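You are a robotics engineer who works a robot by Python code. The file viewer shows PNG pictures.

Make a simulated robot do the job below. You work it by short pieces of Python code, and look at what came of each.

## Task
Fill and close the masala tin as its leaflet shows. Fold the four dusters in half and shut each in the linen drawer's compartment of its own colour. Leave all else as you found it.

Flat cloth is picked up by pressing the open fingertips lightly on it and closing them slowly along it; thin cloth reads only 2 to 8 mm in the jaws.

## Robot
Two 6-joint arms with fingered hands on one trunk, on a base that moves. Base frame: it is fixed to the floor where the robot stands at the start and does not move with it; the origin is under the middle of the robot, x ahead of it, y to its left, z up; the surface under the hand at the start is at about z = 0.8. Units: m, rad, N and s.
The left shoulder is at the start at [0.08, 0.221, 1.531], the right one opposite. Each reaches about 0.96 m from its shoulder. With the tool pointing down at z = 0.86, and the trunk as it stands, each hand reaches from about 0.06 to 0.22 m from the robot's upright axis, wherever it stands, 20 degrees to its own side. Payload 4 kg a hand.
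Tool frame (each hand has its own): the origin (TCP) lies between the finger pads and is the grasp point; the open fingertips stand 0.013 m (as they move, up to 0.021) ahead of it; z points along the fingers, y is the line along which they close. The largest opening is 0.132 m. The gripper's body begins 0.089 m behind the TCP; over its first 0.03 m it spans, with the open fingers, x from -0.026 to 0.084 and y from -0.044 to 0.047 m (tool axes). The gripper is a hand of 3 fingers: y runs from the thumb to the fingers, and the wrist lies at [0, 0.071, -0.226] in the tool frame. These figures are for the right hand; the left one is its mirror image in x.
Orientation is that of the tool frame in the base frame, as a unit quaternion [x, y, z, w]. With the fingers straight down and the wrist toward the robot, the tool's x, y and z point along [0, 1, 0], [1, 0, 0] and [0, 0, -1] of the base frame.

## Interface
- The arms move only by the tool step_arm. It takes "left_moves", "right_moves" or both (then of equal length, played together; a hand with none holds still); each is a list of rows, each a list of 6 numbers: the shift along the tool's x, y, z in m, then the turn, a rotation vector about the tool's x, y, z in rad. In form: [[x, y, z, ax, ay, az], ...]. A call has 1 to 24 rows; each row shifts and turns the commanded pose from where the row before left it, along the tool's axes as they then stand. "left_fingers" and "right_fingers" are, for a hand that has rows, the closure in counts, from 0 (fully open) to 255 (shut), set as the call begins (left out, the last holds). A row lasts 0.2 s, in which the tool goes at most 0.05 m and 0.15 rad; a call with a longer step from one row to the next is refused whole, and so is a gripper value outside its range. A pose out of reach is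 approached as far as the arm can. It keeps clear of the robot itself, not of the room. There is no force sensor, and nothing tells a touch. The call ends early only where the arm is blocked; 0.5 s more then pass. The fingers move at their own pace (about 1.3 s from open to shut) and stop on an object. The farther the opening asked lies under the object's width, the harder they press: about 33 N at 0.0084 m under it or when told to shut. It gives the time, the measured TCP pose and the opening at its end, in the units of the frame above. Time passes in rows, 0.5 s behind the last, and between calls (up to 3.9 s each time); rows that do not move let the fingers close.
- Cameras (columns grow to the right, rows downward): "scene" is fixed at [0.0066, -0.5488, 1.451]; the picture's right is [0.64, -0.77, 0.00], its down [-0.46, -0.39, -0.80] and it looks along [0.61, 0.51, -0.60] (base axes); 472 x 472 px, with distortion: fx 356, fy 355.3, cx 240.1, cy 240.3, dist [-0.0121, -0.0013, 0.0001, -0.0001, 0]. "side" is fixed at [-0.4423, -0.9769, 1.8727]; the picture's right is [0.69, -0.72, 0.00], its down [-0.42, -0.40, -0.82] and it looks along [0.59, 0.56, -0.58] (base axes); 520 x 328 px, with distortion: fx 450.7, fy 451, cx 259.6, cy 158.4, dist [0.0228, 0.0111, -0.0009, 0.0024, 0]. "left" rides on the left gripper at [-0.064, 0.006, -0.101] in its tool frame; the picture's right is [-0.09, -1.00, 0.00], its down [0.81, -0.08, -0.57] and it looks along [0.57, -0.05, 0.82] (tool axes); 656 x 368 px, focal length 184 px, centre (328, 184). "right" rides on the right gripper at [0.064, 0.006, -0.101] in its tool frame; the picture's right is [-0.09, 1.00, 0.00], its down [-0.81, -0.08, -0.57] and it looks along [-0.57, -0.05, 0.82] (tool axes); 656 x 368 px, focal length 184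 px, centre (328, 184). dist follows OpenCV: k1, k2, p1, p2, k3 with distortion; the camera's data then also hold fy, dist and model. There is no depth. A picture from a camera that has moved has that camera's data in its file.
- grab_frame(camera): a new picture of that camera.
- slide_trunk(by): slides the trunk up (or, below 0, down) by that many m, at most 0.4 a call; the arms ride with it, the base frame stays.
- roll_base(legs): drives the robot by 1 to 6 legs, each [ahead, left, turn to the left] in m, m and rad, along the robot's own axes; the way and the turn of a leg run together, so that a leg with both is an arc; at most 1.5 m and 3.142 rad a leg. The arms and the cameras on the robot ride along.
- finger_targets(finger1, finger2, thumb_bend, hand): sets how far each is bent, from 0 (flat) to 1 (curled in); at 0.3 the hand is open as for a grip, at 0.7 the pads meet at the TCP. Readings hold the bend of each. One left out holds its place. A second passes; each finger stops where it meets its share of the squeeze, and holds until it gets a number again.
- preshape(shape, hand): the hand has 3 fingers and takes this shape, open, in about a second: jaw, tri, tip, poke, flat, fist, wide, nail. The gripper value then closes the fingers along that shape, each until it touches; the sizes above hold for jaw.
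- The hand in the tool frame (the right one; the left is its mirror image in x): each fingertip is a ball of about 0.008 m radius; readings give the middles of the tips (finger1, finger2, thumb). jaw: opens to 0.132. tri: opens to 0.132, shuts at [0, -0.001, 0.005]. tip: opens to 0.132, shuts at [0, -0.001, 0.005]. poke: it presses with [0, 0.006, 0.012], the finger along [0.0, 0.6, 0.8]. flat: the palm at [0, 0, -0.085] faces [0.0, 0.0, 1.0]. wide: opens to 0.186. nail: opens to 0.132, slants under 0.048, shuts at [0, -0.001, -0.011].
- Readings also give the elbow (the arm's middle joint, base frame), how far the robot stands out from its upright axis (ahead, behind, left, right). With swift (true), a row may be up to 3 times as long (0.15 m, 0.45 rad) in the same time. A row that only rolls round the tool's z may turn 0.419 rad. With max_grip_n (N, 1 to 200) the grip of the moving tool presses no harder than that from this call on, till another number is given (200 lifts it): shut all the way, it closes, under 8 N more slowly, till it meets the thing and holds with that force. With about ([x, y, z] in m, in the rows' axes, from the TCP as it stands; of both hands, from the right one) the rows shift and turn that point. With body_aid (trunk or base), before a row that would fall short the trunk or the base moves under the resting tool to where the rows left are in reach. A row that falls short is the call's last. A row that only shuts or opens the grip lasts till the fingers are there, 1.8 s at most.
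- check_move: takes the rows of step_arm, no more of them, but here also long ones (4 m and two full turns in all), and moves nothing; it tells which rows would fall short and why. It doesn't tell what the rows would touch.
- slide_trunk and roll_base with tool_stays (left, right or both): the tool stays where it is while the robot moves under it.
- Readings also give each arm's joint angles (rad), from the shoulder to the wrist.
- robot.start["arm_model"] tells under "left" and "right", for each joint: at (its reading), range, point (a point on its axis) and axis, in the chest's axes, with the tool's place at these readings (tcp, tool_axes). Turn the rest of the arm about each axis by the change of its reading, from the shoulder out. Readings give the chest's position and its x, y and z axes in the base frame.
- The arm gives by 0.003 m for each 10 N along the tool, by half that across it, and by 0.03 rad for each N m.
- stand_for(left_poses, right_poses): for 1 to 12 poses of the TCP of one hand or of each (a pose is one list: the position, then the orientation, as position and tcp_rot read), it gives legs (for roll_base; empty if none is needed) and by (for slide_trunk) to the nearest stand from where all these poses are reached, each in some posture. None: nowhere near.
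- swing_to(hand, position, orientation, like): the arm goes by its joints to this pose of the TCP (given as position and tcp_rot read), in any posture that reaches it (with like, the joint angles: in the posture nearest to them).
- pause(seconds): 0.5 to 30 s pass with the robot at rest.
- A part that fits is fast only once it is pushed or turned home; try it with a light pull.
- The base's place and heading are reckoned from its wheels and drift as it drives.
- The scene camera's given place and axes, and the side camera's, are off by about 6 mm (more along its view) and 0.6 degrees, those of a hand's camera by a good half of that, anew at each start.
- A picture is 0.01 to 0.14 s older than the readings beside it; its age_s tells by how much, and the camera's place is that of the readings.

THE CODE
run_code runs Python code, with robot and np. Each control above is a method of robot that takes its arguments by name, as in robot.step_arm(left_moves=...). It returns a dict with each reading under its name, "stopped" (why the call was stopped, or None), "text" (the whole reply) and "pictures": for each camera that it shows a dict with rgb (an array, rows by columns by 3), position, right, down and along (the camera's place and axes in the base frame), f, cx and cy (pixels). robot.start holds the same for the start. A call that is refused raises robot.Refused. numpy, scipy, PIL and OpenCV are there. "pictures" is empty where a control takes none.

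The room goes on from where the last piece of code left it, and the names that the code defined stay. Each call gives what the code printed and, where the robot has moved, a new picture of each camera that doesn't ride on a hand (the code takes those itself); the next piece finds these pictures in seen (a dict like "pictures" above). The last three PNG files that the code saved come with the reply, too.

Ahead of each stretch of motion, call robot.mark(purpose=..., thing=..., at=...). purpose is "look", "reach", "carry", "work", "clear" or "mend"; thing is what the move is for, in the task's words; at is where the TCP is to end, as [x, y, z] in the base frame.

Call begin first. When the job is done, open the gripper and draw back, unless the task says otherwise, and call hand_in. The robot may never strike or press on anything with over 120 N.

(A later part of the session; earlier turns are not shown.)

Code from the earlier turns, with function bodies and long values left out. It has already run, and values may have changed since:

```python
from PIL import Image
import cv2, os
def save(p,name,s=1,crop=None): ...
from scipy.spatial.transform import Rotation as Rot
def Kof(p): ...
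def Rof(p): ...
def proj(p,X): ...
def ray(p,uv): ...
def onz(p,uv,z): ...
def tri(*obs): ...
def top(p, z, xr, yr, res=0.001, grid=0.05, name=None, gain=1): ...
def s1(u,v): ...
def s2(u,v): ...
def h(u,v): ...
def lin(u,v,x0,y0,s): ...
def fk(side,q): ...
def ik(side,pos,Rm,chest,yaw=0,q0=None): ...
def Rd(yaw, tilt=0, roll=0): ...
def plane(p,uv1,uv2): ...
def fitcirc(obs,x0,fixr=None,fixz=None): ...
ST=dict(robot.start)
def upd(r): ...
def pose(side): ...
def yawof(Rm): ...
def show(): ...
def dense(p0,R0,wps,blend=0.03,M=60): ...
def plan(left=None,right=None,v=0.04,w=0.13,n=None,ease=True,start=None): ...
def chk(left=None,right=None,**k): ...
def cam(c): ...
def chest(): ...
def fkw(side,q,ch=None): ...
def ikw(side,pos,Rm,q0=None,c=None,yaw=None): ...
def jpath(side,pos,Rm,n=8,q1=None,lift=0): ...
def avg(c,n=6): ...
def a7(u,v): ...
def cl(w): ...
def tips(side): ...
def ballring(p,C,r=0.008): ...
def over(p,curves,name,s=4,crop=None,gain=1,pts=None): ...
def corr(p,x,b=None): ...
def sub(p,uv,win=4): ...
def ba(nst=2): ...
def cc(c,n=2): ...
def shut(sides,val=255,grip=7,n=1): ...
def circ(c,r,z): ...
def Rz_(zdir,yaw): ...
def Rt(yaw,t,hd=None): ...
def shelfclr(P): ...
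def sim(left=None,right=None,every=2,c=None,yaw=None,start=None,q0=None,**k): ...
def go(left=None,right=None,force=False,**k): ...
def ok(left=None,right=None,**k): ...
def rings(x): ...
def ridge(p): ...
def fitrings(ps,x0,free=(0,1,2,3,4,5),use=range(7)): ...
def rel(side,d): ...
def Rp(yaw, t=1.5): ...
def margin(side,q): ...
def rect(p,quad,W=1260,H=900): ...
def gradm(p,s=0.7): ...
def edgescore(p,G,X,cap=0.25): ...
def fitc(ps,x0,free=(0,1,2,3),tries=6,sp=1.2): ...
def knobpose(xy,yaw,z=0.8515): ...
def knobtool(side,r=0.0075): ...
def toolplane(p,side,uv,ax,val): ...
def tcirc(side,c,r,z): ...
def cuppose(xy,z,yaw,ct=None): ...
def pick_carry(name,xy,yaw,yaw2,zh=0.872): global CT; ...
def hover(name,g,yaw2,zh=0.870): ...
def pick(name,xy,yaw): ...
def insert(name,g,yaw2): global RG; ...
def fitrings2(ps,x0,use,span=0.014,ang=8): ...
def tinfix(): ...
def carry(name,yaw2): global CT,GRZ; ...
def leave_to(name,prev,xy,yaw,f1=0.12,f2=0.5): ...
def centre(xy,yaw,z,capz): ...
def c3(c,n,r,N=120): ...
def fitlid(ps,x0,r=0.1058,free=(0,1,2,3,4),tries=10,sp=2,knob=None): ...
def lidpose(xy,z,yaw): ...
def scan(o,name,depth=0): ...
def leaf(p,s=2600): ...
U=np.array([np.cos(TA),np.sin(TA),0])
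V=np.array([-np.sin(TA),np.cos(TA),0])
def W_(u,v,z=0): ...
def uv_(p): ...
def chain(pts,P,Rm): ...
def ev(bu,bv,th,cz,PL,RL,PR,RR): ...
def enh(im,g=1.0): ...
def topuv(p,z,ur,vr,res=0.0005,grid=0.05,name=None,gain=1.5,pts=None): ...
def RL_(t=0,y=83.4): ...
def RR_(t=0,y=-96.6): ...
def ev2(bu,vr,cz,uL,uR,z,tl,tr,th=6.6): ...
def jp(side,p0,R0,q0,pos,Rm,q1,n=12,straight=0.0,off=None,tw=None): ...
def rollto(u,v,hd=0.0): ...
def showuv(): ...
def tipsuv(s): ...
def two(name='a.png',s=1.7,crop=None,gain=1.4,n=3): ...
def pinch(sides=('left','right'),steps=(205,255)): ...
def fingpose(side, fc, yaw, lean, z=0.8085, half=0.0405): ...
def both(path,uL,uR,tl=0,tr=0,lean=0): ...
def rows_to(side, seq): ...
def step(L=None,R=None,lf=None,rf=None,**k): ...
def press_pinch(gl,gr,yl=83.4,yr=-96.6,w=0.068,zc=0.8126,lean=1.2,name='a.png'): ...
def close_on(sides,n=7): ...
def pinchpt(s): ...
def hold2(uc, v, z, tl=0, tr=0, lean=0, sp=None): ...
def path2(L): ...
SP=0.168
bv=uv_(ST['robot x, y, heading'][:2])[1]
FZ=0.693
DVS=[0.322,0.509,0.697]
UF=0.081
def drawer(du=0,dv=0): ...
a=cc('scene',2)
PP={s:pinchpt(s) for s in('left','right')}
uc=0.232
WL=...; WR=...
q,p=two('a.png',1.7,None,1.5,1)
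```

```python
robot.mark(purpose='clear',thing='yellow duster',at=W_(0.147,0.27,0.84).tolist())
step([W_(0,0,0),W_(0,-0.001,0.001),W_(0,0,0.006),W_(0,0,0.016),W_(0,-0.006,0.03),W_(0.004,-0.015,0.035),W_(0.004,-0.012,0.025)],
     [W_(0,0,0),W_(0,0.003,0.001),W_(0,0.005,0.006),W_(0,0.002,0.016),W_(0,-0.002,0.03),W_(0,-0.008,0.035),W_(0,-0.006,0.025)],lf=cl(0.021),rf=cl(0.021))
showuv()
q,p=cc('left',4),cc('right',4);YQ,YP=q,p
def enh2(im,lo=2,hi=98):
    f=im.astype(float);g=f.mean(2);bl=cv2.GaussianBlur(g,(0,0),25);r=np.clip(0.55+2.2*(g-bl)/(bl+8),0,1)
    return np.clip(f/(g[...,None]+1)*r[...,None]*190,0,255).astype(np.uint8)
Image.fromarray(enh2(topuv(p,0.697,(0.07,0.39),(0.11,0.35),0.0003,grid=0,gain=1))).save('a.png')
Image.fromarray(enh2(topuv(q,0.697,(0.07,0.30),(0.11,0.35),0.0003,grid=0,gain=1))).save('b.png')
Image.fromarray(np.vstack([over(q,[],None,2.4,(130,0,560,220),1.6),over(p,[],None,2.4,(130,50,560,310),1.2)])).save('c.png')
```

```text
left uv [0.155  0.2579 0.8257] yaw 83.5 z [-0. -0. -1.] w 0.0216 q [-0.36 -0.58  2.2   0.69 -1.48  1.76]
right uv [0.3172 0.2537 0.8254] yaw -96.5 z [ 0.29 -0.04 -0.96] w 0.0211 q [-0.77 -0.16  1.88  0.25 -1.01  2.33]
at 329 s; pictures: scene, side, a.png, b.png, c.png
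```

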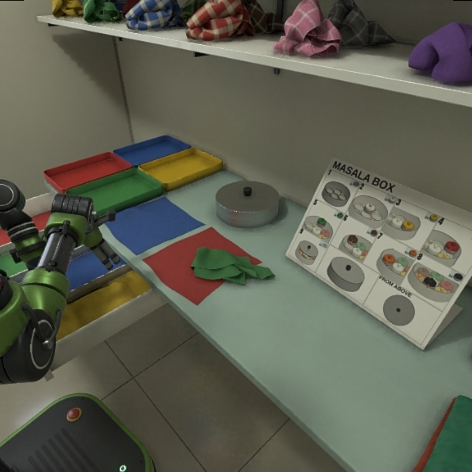

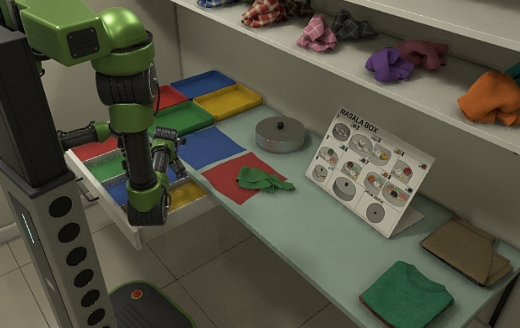

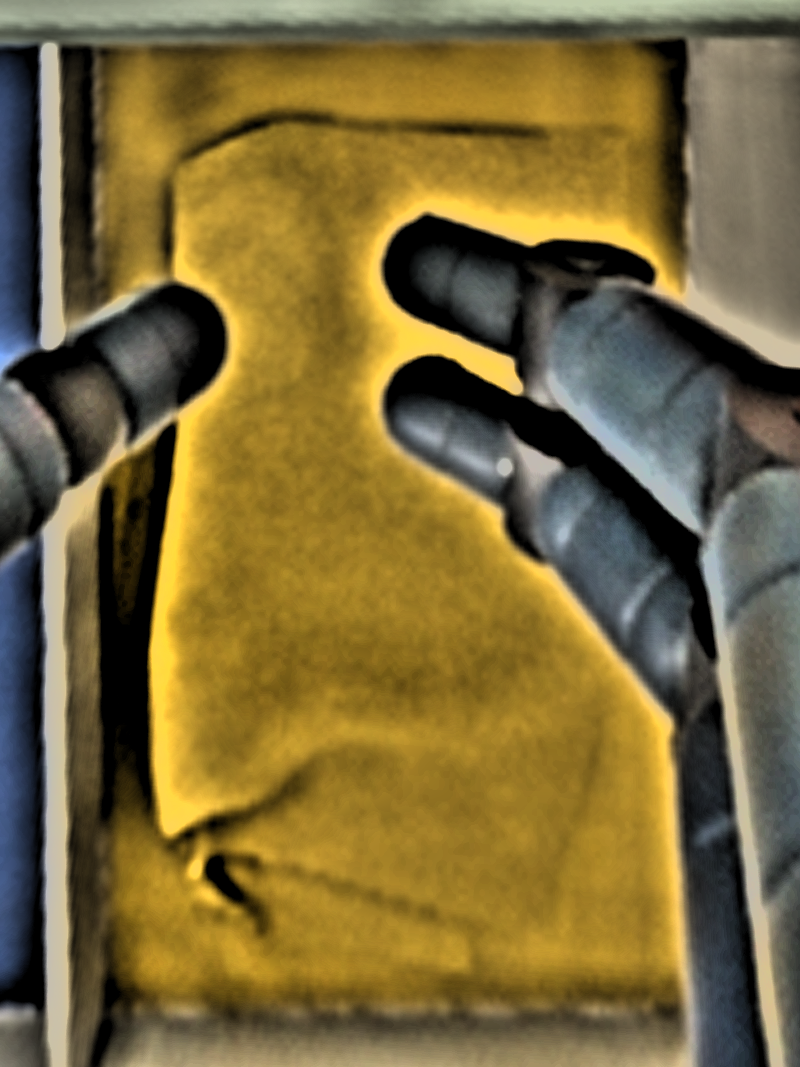

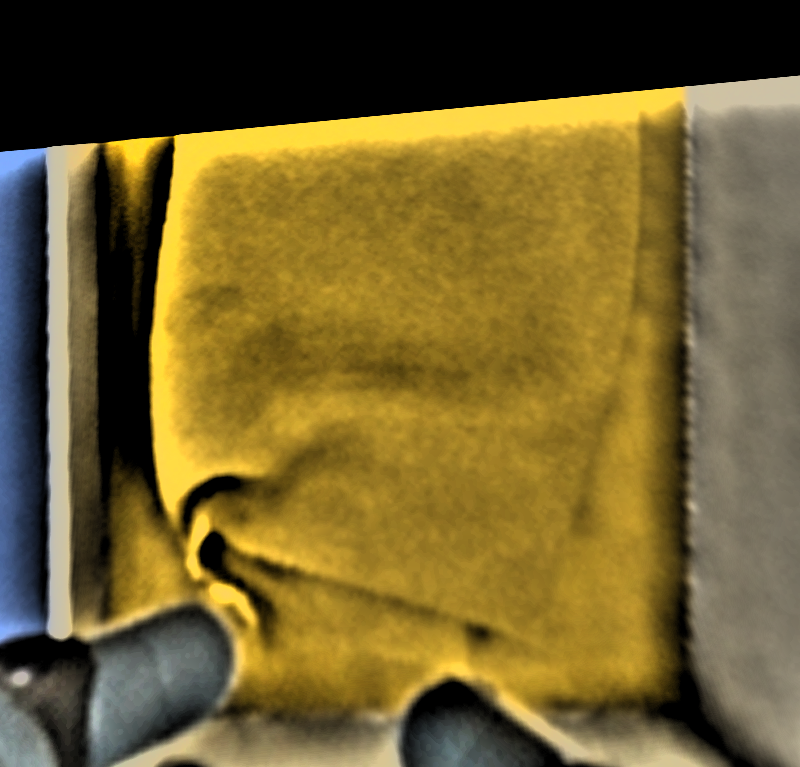

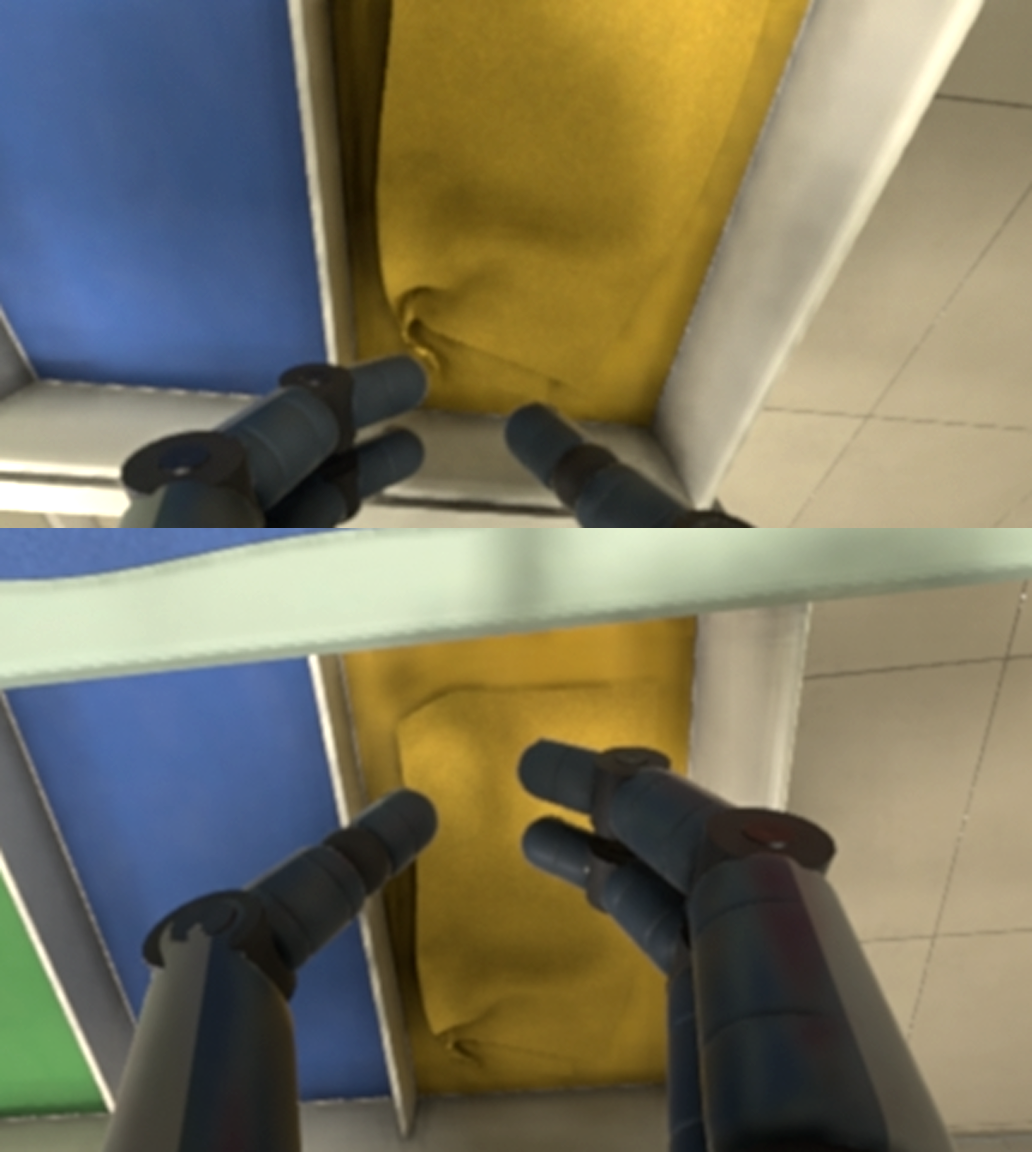

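```python
robot.mark(purpose='mend',thing='yellow duster (even its edges)',at=W_(0.16,0.275,0.707).tolist())
zl,zr=0.7066,0.7100
go([(W_(0.16,0.243,0.76),RL_(0)),(W_(0.16,0.24,zl+0.014),RL_(0))],[(W_(0.316,0.243,0.76),RR_(15)),(W_(0.316,0.24,zr+0.014),RR_(15))],lf=255,rf=255,v=0.035,quiet=True)
go([(W_(0.16,0.24,zl),RL_(0))],[(W_(0.316,0.24,zr),RR_(15))],n=3)
print(tipsuv('left').round(4).tolist(),tipsuv('right').round(4).tolist())
q0,p0=cc('left',2),cc('right',2)
step([W_(0,0.006,0)]*3,[W_(0,0.006,0)]*3);showuv()
q,p=cc('left',2),cc('right',2)
Image.fromarray(np.hstack([enh2(topuv(x,0.697,(0.07,0.39),(0.11,0.35),0.0004,grid=0,gain=1)) for x in (p0,p)])).save('a.png')
Image.fromarray(np.hstack([enh2(topuv(x,0.697,(0.07,0.26),(0.11,0.35),0.0004,grid=0,gain=1)) for x in (q0,q)])).save('b.png')
```

```text
left 3 rows; at [0.185  0.2181 0.7069] err mm [-1.5 -1.9  0.3] deg 0.5 w 0.0
right 3 rows; at [0.3426 0.2013 0.7105] err mm [ 1.1 -0.8  0.5] deg 0.2 w 0.0
[[0.17, 0.2359, 0.7051], [0.1473, 0.237, 0.7044], [0.1591, 0.2406, 0.7077]] [[0.3296, 0.2416, 0.7116], [0.306, 0.2416, 0.7056], [0.3169, 0.2363, 0.7108]]
left uv [0.1587 0.2564 0.7066] yaw 83.1 z [-0.    0.01 -1.  ] w 0.0 q [-0.37 -0.49  1.8   0.72 -1.24  1.56]
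right uv [0.3159 0.257  0.7117] yaw -96.7 z [ 0.26 -0.03 -0.97] w 0.0 q [-0.75 -0.1   1.49  0.37 -0.71  2.18]
at 333 s; pictures: scene, side, a.png, b.png
```

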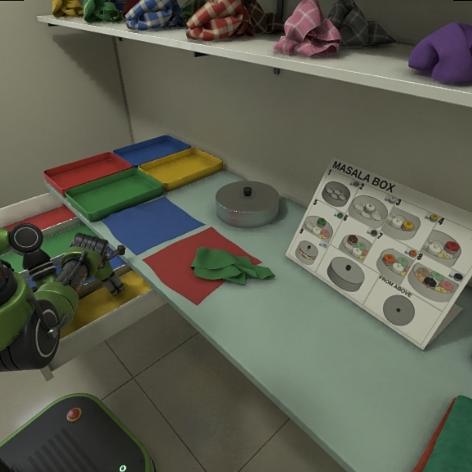

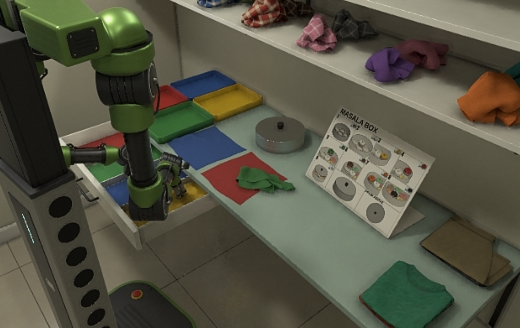

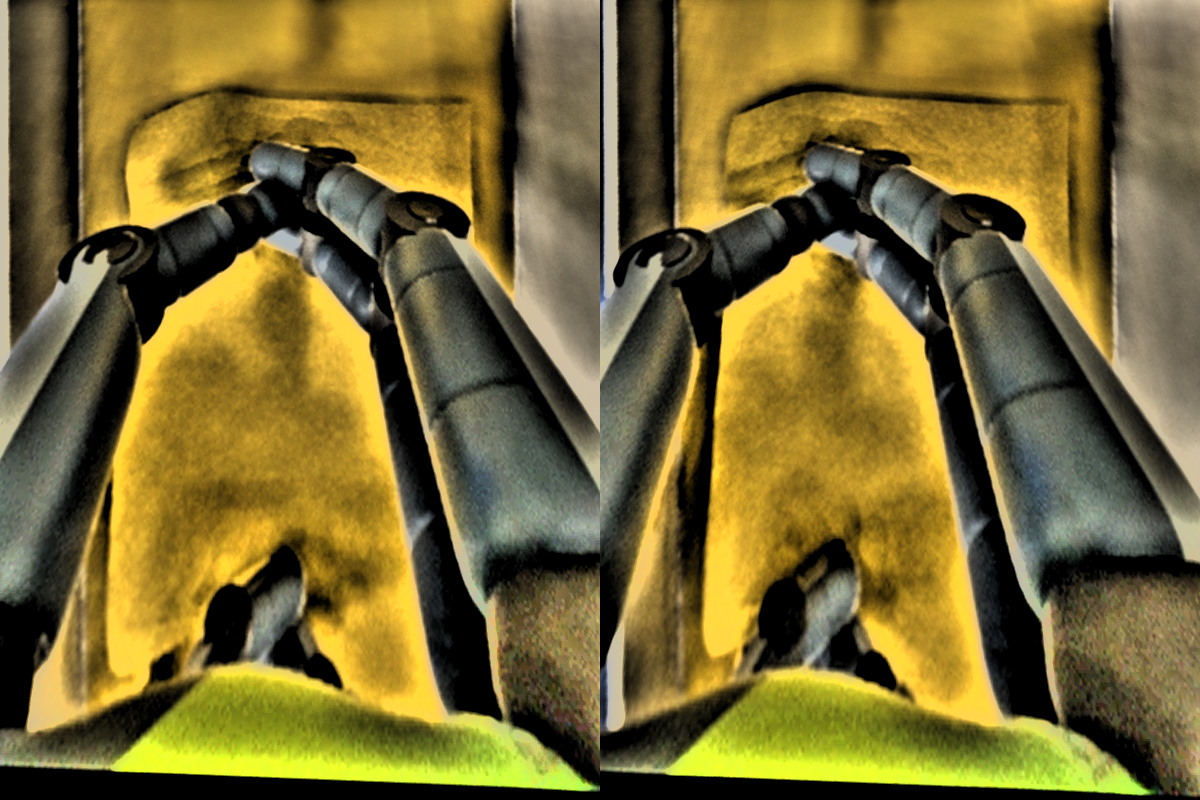

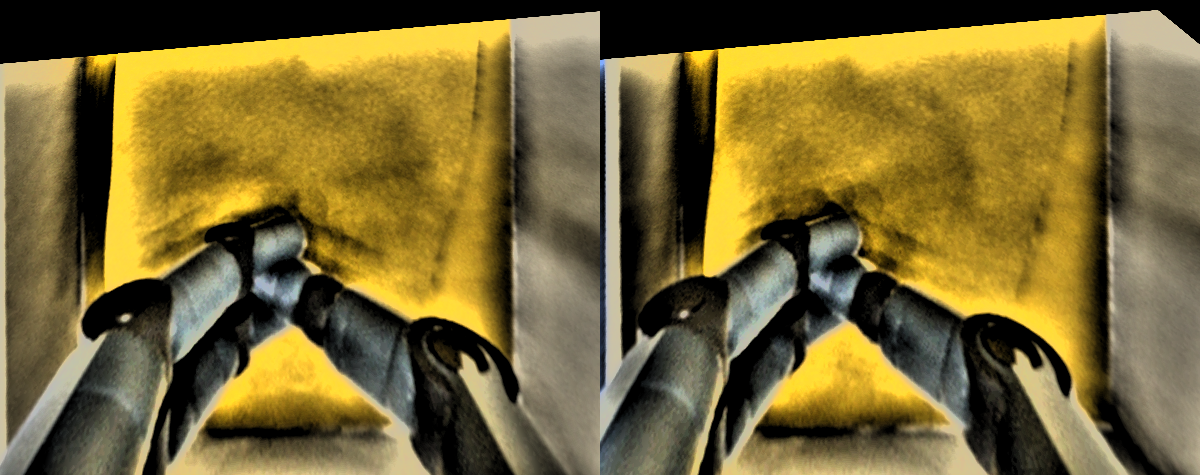

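```python
step([W_(0,-0.010,0.002),W_(0,-0.012,0),W_(0,0,-0.0052)],[W_(0,-0.010,0.002),W_(0,-0.012,0),W_(0,0,-0.0052)]);showuv()
print(tipsuv('left').round(4).tolist(),tipsuv('right').round(4).tolist())
q0,p0=cc('left',2),cc('right',2)
step([W_(0,0.006,0)]*3,[W_(0,0.006,0)]*3);showuv()
q,p=cc('left',2),cc('right',2)
Image.fromarray(np.hstack([enh2(topuv(x,0.695,(0.07,0.39),(0.11,0.35),0.0004,grid=0,gain=1)) for x in (p0,p)])).save('a.png')
Image.fromarray(np.hstack([enh2(topuv(x,0.695,(0.07,0.26),(0.11,0.35),0.0004,grid=0,gain=1)) for x in (q0,q)])).save('b.png')
```

```text
left uv [0.1617 0.2341 0.7047] yaw 83.1 z [-0.    0.01 -1.  ] w 0.0 q [-0.49 -0.47  1.78  0.72 -1.16  1.66]
right uv [0.3161 0.2359 0.7085] yaw -96.7 z [ 0.26 -0.03 -0.97] w 0.0 q [-0.71 -0.15  1.52  0.41 -0.72  2.12]
[[0.1729, 0.2321, 0.7029], [0.1503, 0.2332, 0.7022], [0.1621, 0.2368, 0.7055]] [[0.3285, 0.2382, 0.7096], [0.3049, 0.2381, 0.7036], [0.3158, 0.2329, 0.7088]]
left uv [0.1596 0.252  0.7039] yaw 83.1 z [ 0.  0. -1.] w 0.0 q [-0.39 -0.49  1.79  0.72 -1.22  1.57]
right uv [0.3162 0.252  0.7087] yaw -96.7 z [ 0.26 -0.03 -0.97] w 0.0 q [-0.75 -0.11  1.49  0.38 -0.71  2.17]
at 335 s; pictures: scene, side, a.png, b.png
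```

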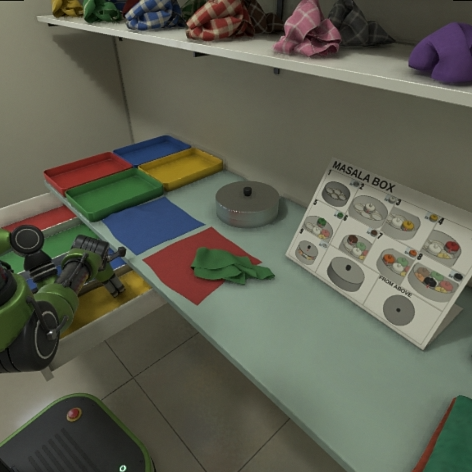

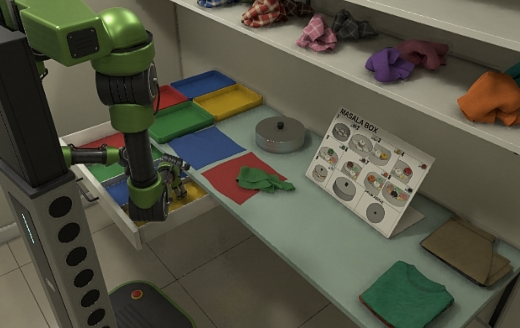

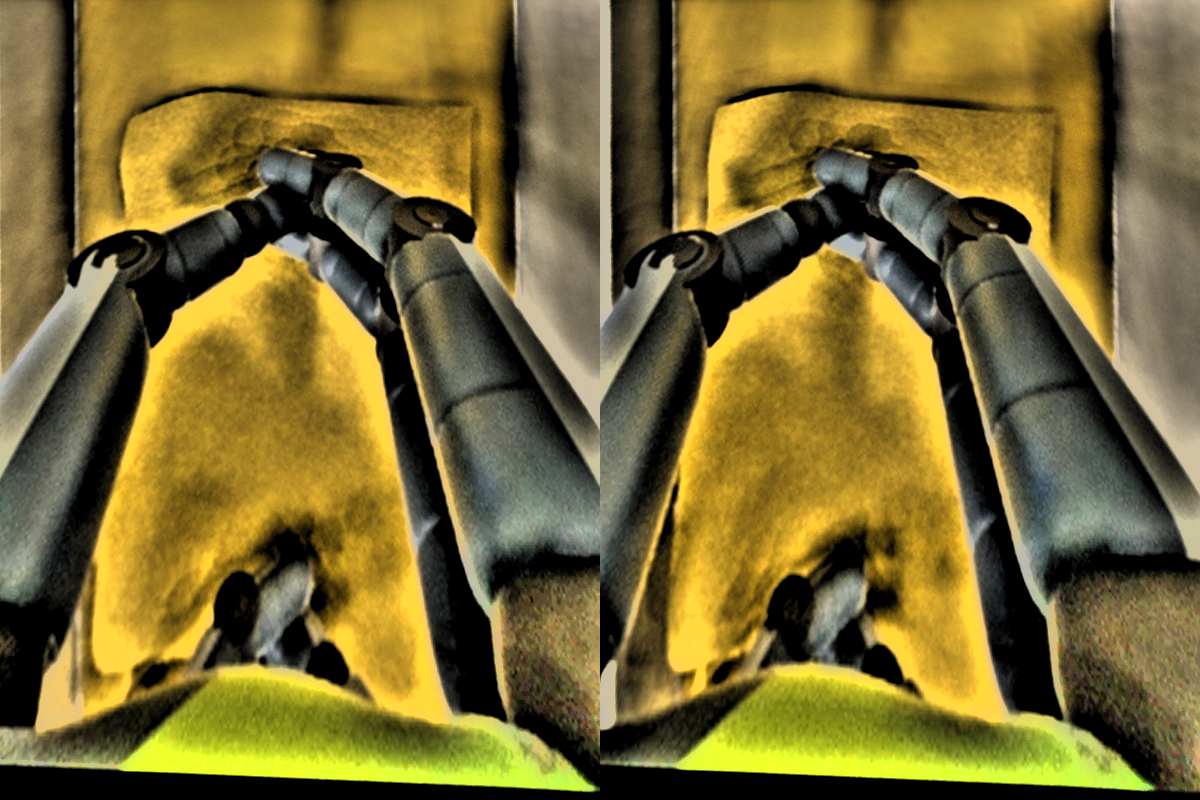

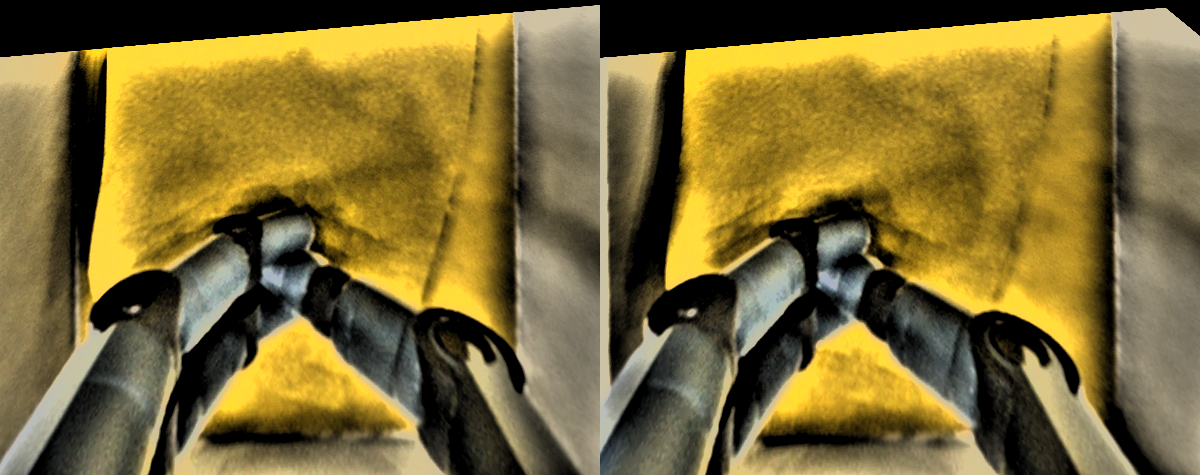

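```python
def leanR(Rm,lean): return Rot.from_rotvec(-U*np.radians(lean)).as_matrix()@Rm
Rl,Rr=leanR(RL_(0),6),leanR(RR_(15),10)
pl,pr=pose('left')[0],pose('right')[0]
robot.mark(purpose='mend',thing='yellow duster (even its edges)',at=W_(0.165,0.225,0.702).tolist())
go([(pl+[0,0,0.016],None),(W_(0.165,0.215,0.72),Rl),(W_(0.165,0.199,0.711),Rl)],[(pr+[0,0,0.016],None),(W_(0.318,0.2,0.724),Rr),(W_(0.318,0.180,0.714),Rr)],n=6,quiet=True)
go([(W_(0.165,0.199,0.7003),Rl)],[(W_(0.318,0.180,0.7035),Rr)],n=3)
print(tipsuv('left').round(4).tolist(),tipsuv('right').round(4).tolist())
q0,p0=cc('left',2),cc('right',2)
step([W_(0,0.005,0)]*4,[W_(0,0.006,0)]*4);showuv()
q,p=cc('left',2),cc('right',2)
Image.fromarray(np.hstack([enh2(topuv(x,0.693,(0.07,0.39),(0.11,0.35),0.0004,grid=0,gain=1)) for x in (p0,p)])).save('a.png')
Image.fromarray(np.hstack([enh2(topuv(x,0.693,(0.07,0.26),(0.11,0.35),0.0004,grid=0,gain=1)) for x in (q0,q)])).save('b.png')
Image.fromarray(np.vstack([over(q,[],None,2.2,(60,0,560,220),1.8),over(p,[],None,2.2,(60,50,560,310),1.2)])).save('c.png')
```

```text
left 3 rows; at [0.1847 0.1787 0.7018] err mm [-2.1 -0.   1.5] deg 0.1 w 0.0
right 3 rows; at [0.3362 0.1443 0.706 ] err mm [-0.4  2.   2.5] deg 0.2 w 0.0
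[[0.1742, 0.1966, 0.7002], [0.1515, 0.1975, 0.6994], [0.1633, 0.2015, 0.7023]] [[0.3298, 0.1845, 0.7067], [0.3058, 0.1839, 0.7012], [0.3171, 0.1791, 0.7069]]
left uv [0.165  0.2194 0.7012] yaw 83.5 z [-0.01 -0.11 -0.99] w 0.0 q [-0.44 -0.46  1.74  0.85 -1.17  1.54]
right uv [0.3174 0.2043 0.7046] yaw -96.4 z [ 0.24 -0.2  -0.95] w 0.0 q [-0.72 -0.13  1.53  0.23 -0.86  2.22]
at 340 s; pictures: scene, side, a.png, b.png, c.png
```

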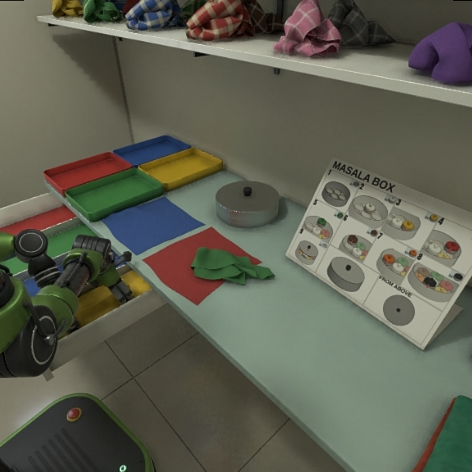

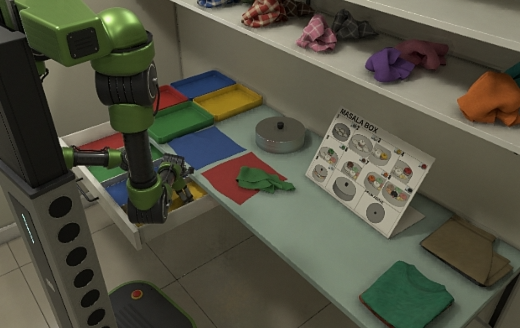

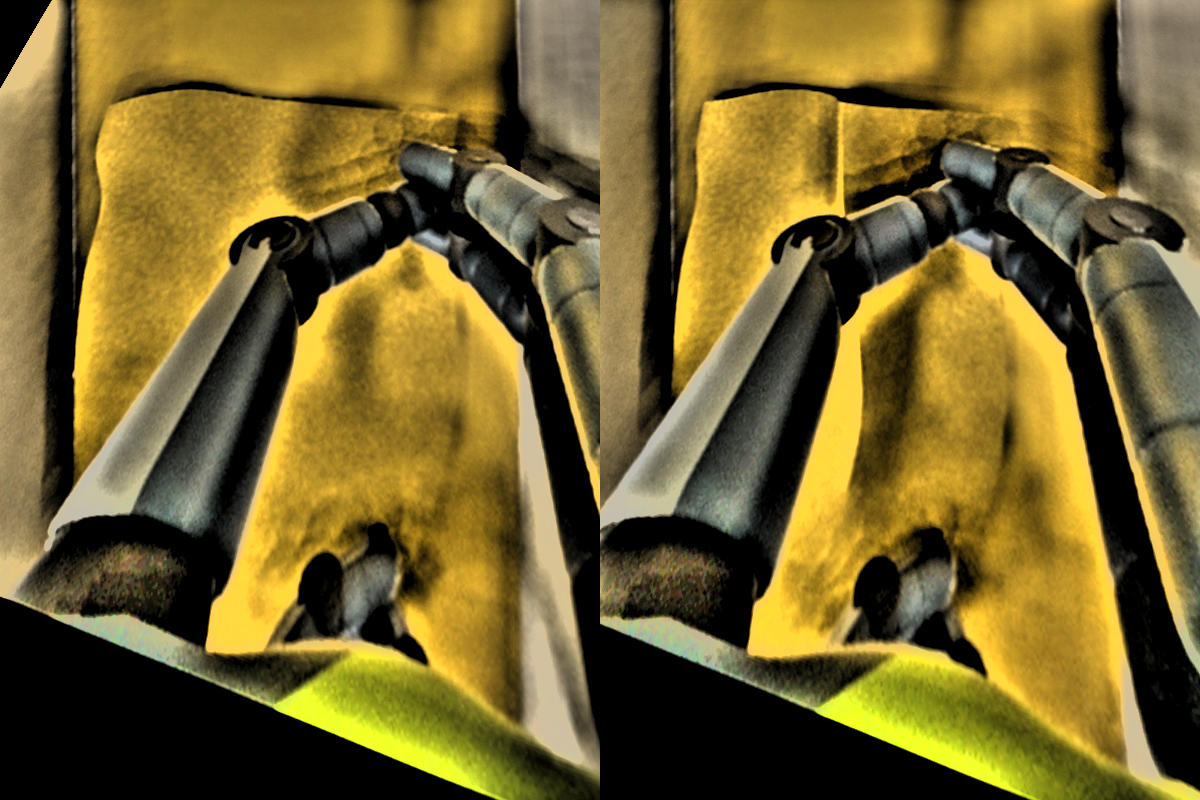

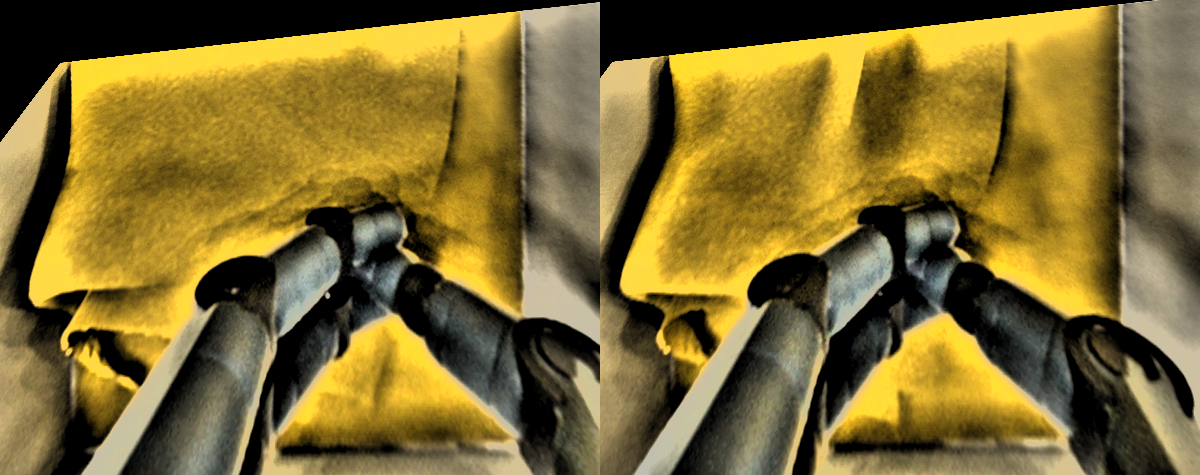

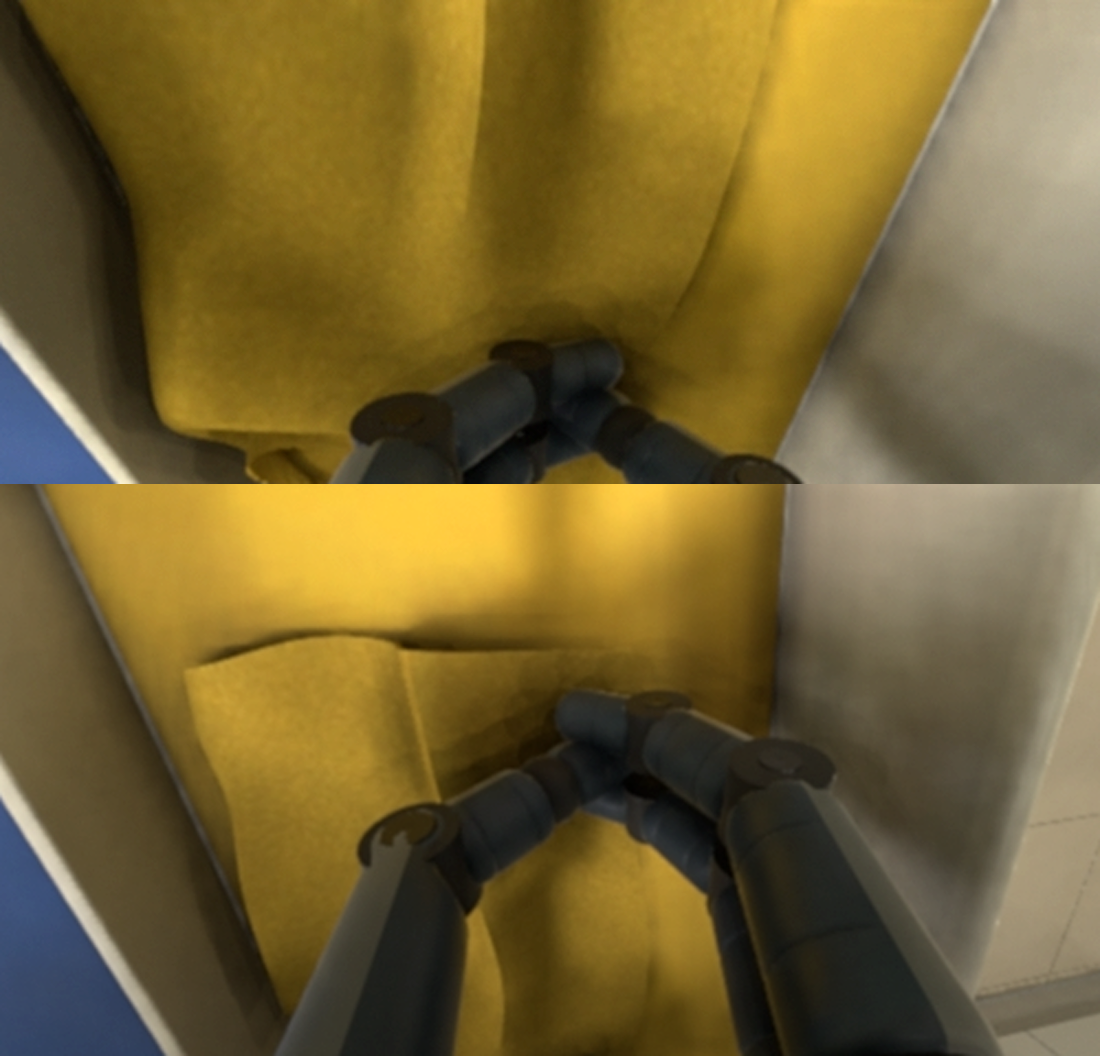

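```python
robot.mark(purpose='mend',thing='yellow duster (smooth it)',at=W_(0.17,0.268,0.708).tolist())
step([W_(0.002,0,0.008),(W_(0.004,0.012,0),leanR(RL_(0),4)),(W_(0.002,0.014,0),leanR(RL_(0),2)),(W_(0,0.012,0.001),RL_(0)),W_(0,0.010,0.002),W_(0,0.001,0.014),W_(0,-0.003,0.03),W_(-0.004,-0.01,0.04),W_(-0.004,-0.01,0.035)],
     [W_(0.001,0,0.0085),(W_(0.002,0.016,0),leanR(RR_(15),7)),(W_(0,0.018,0),leanR(RR_(15),3)),(W_(0,0.016,0.001),RR_(15)),W_(0,0.014,0.002),W_(0,0.001,0.014),W_(0,-0.003,0.03),W_(0.002,-0.01,0.04),W_(0.002,-0.01,0.03)])
showuv()
q,p=cc('left',4),cc('right',4);YQ,YP=q,p
Image.fromarray(enh2(topuv(p,0.694,(0.07,0.39),(0.11,0.35),0.0003,grid=0,gain=1))).save('a.png')
Image.fromarray(enh2(topuv(q,0.694,(0.07,0.30),(0.11,0.35),0.0003,grid=0,gain=1))).save('b.png')
Image.fromarray(np.vstack([over(q,[],None,2.4,(130,0,560,220),1.6),over(p,[],None,2.4,(130,50,560,310),1.2)])).save('c.png')
```

```text
left uv [0.1644 0.2447 0.8305] yaw 83.1 z [ 0.  0. -1.] w 0.0 q [-0.42 -0.54  2.2   0.67 -1.46  1.83]
right uv [0.3247 0.2491 0.8288] yaw -96.9 z [ 0.25 -0.03 -0.97] w 0.0 q [-0.71 -0.15  1.88  0.31 -1.05  2.29]
at 342 s; pictures: scene, side, a.png, b.png, c.png
```

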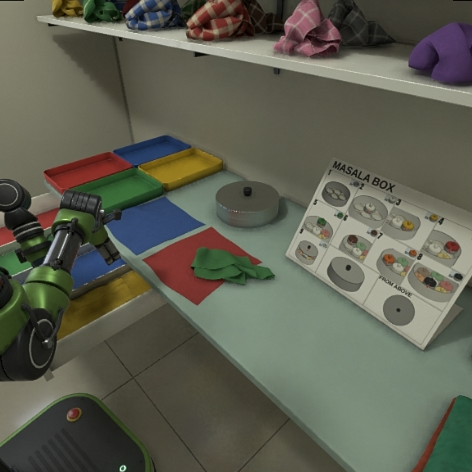

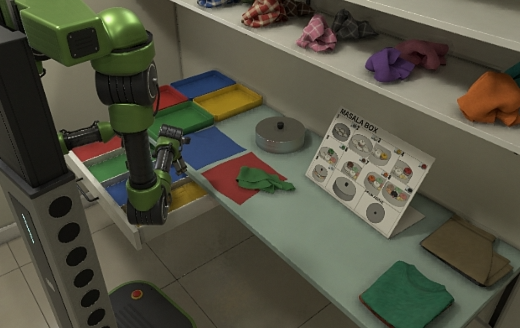

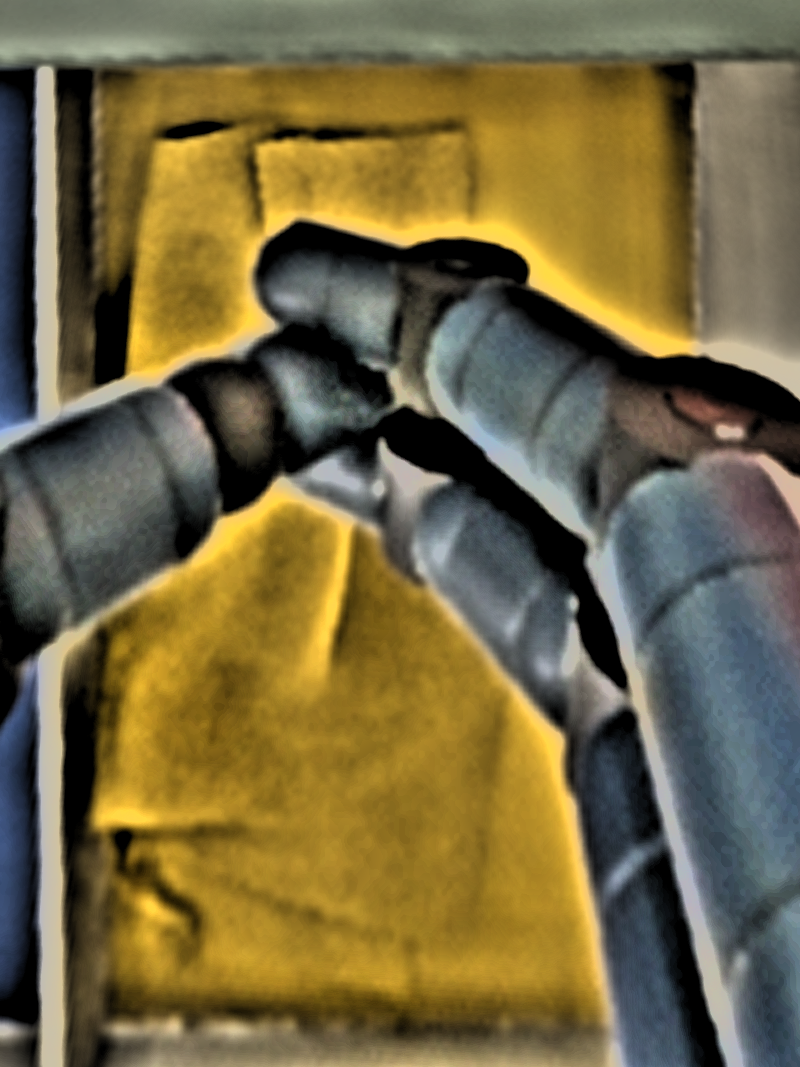

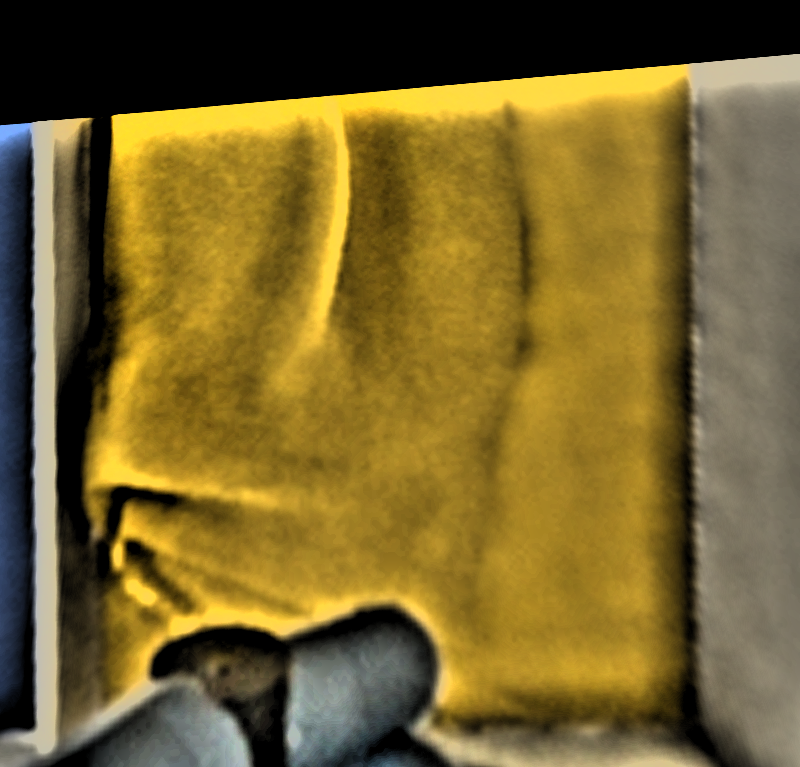

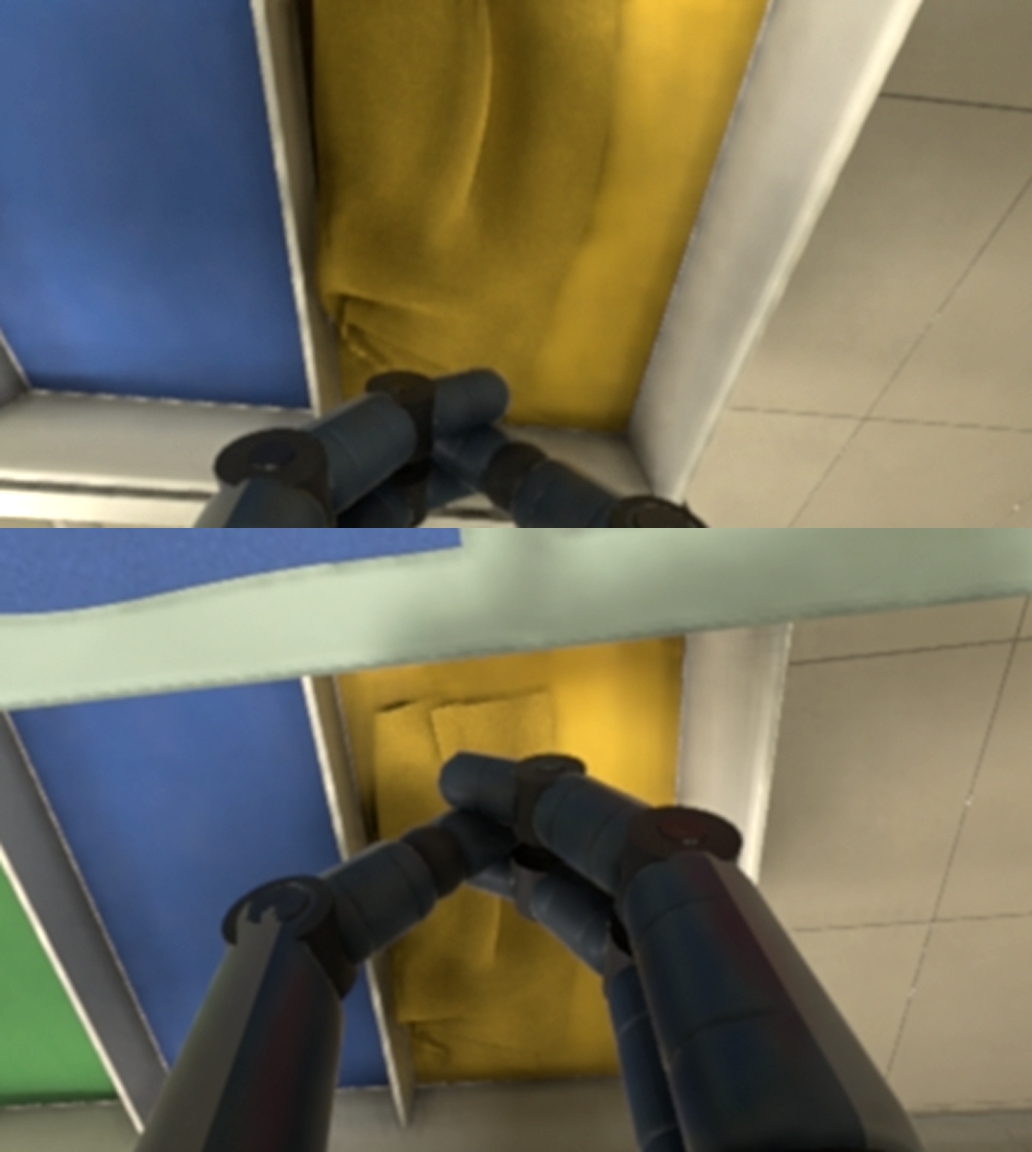

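```python
showuv();print(ST['time'],ST['robot x, y, heading'])
robot.mark(purpose='reach',thing='blue duster',at=W_(0.43,0.365,0.813).tolist())
rollto(-0.05,0.335,hd=ST['robot x, y, heading'][2])
pl,pr=uv_(pose('left')[0]),uv_(pose('right')[0])
WL=[(W_(pl[0]+0.05,pl[1]-0.02,0.875),RL_(0)),(W_(0.36,0.375,0.895),RL_(0)),(W_(0.428,0.365,0.875),Rp(83.4,0.6))]
WR=[(W_(pr[0]+0.05,pr[1]-0.025,0.878),RR_(12)),(W_(0.535,0.368,0.895),RR_(3)),(W_(0.605,0.357,0.875),Rp(-96.6,0.6))]
print(ok(WL,WR,v=0.04))
go(WL,WR,lf=cl(0.068),rf=cl(0.068),v=0.04);showuv()
q,p=cc('left',3),cc('right',3);BQ,BP=q,p
pts=np.vstack([tipsuv('left'),tipsuv('right')])[:,:2]
topuv(p,0.802,(0.35,0.68),(0.19,0.54),0.0004,name='a.png',gain=1.6,pts=pts)
topuv(q,0.802,(0.35,0.56),(0.19,0.54),0.0004,name='b.png',gain=2.0,pts=pts)
over(cc('scene',3),[],'c.png',6,(60,160,240,280),1.8)
```

```text
left uv [0.1644 0.2447 0.8305] yaw 83.1 z [ 0.  0. -1.] w 0.0 q [-0.42 -0.54  2.2   0.67 -1.46  1.83]
right uv [0.3247 0.2491 0.8288] yaw -96.9 z [ 0.25 -0.03 -0.97] w 0.0 q [-0.71 -0.15  1.88  0.31 -1.05  2.29]
342.1 [-0.0389, 0.1408, 0.037]
base uv [-0.0561  0.3271] 0.047 None t 344.3
every row is in reach
left 10 rows; at [0.467  0.3106 0.8736] err mm [-0.1 -2.8 -1.4] deg 0.1 w 0.0682
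right 10 rows; at [0.6416 0.284  0.8778] err mm [-0.4 -1.1  2.8] deg 0.2 w 0.0681
left uv [0.4282 0.3622 0.8736] yaw 83.3 z [ 0.    0.01 -1.  ] w 0.0682 q [-0.45  0.21  1.63  0.65 -1.6   1.96]
right uv [0.6047 0.3559 0.8778] yaw -96.4 z [-0.   -0.01 -1.  ] w 0.0681 q [-0.13  0.53  1.17  0.66 -1.48  1.87]
at 347 s; pictures: scene, side, a.png, b.png, c.png
```

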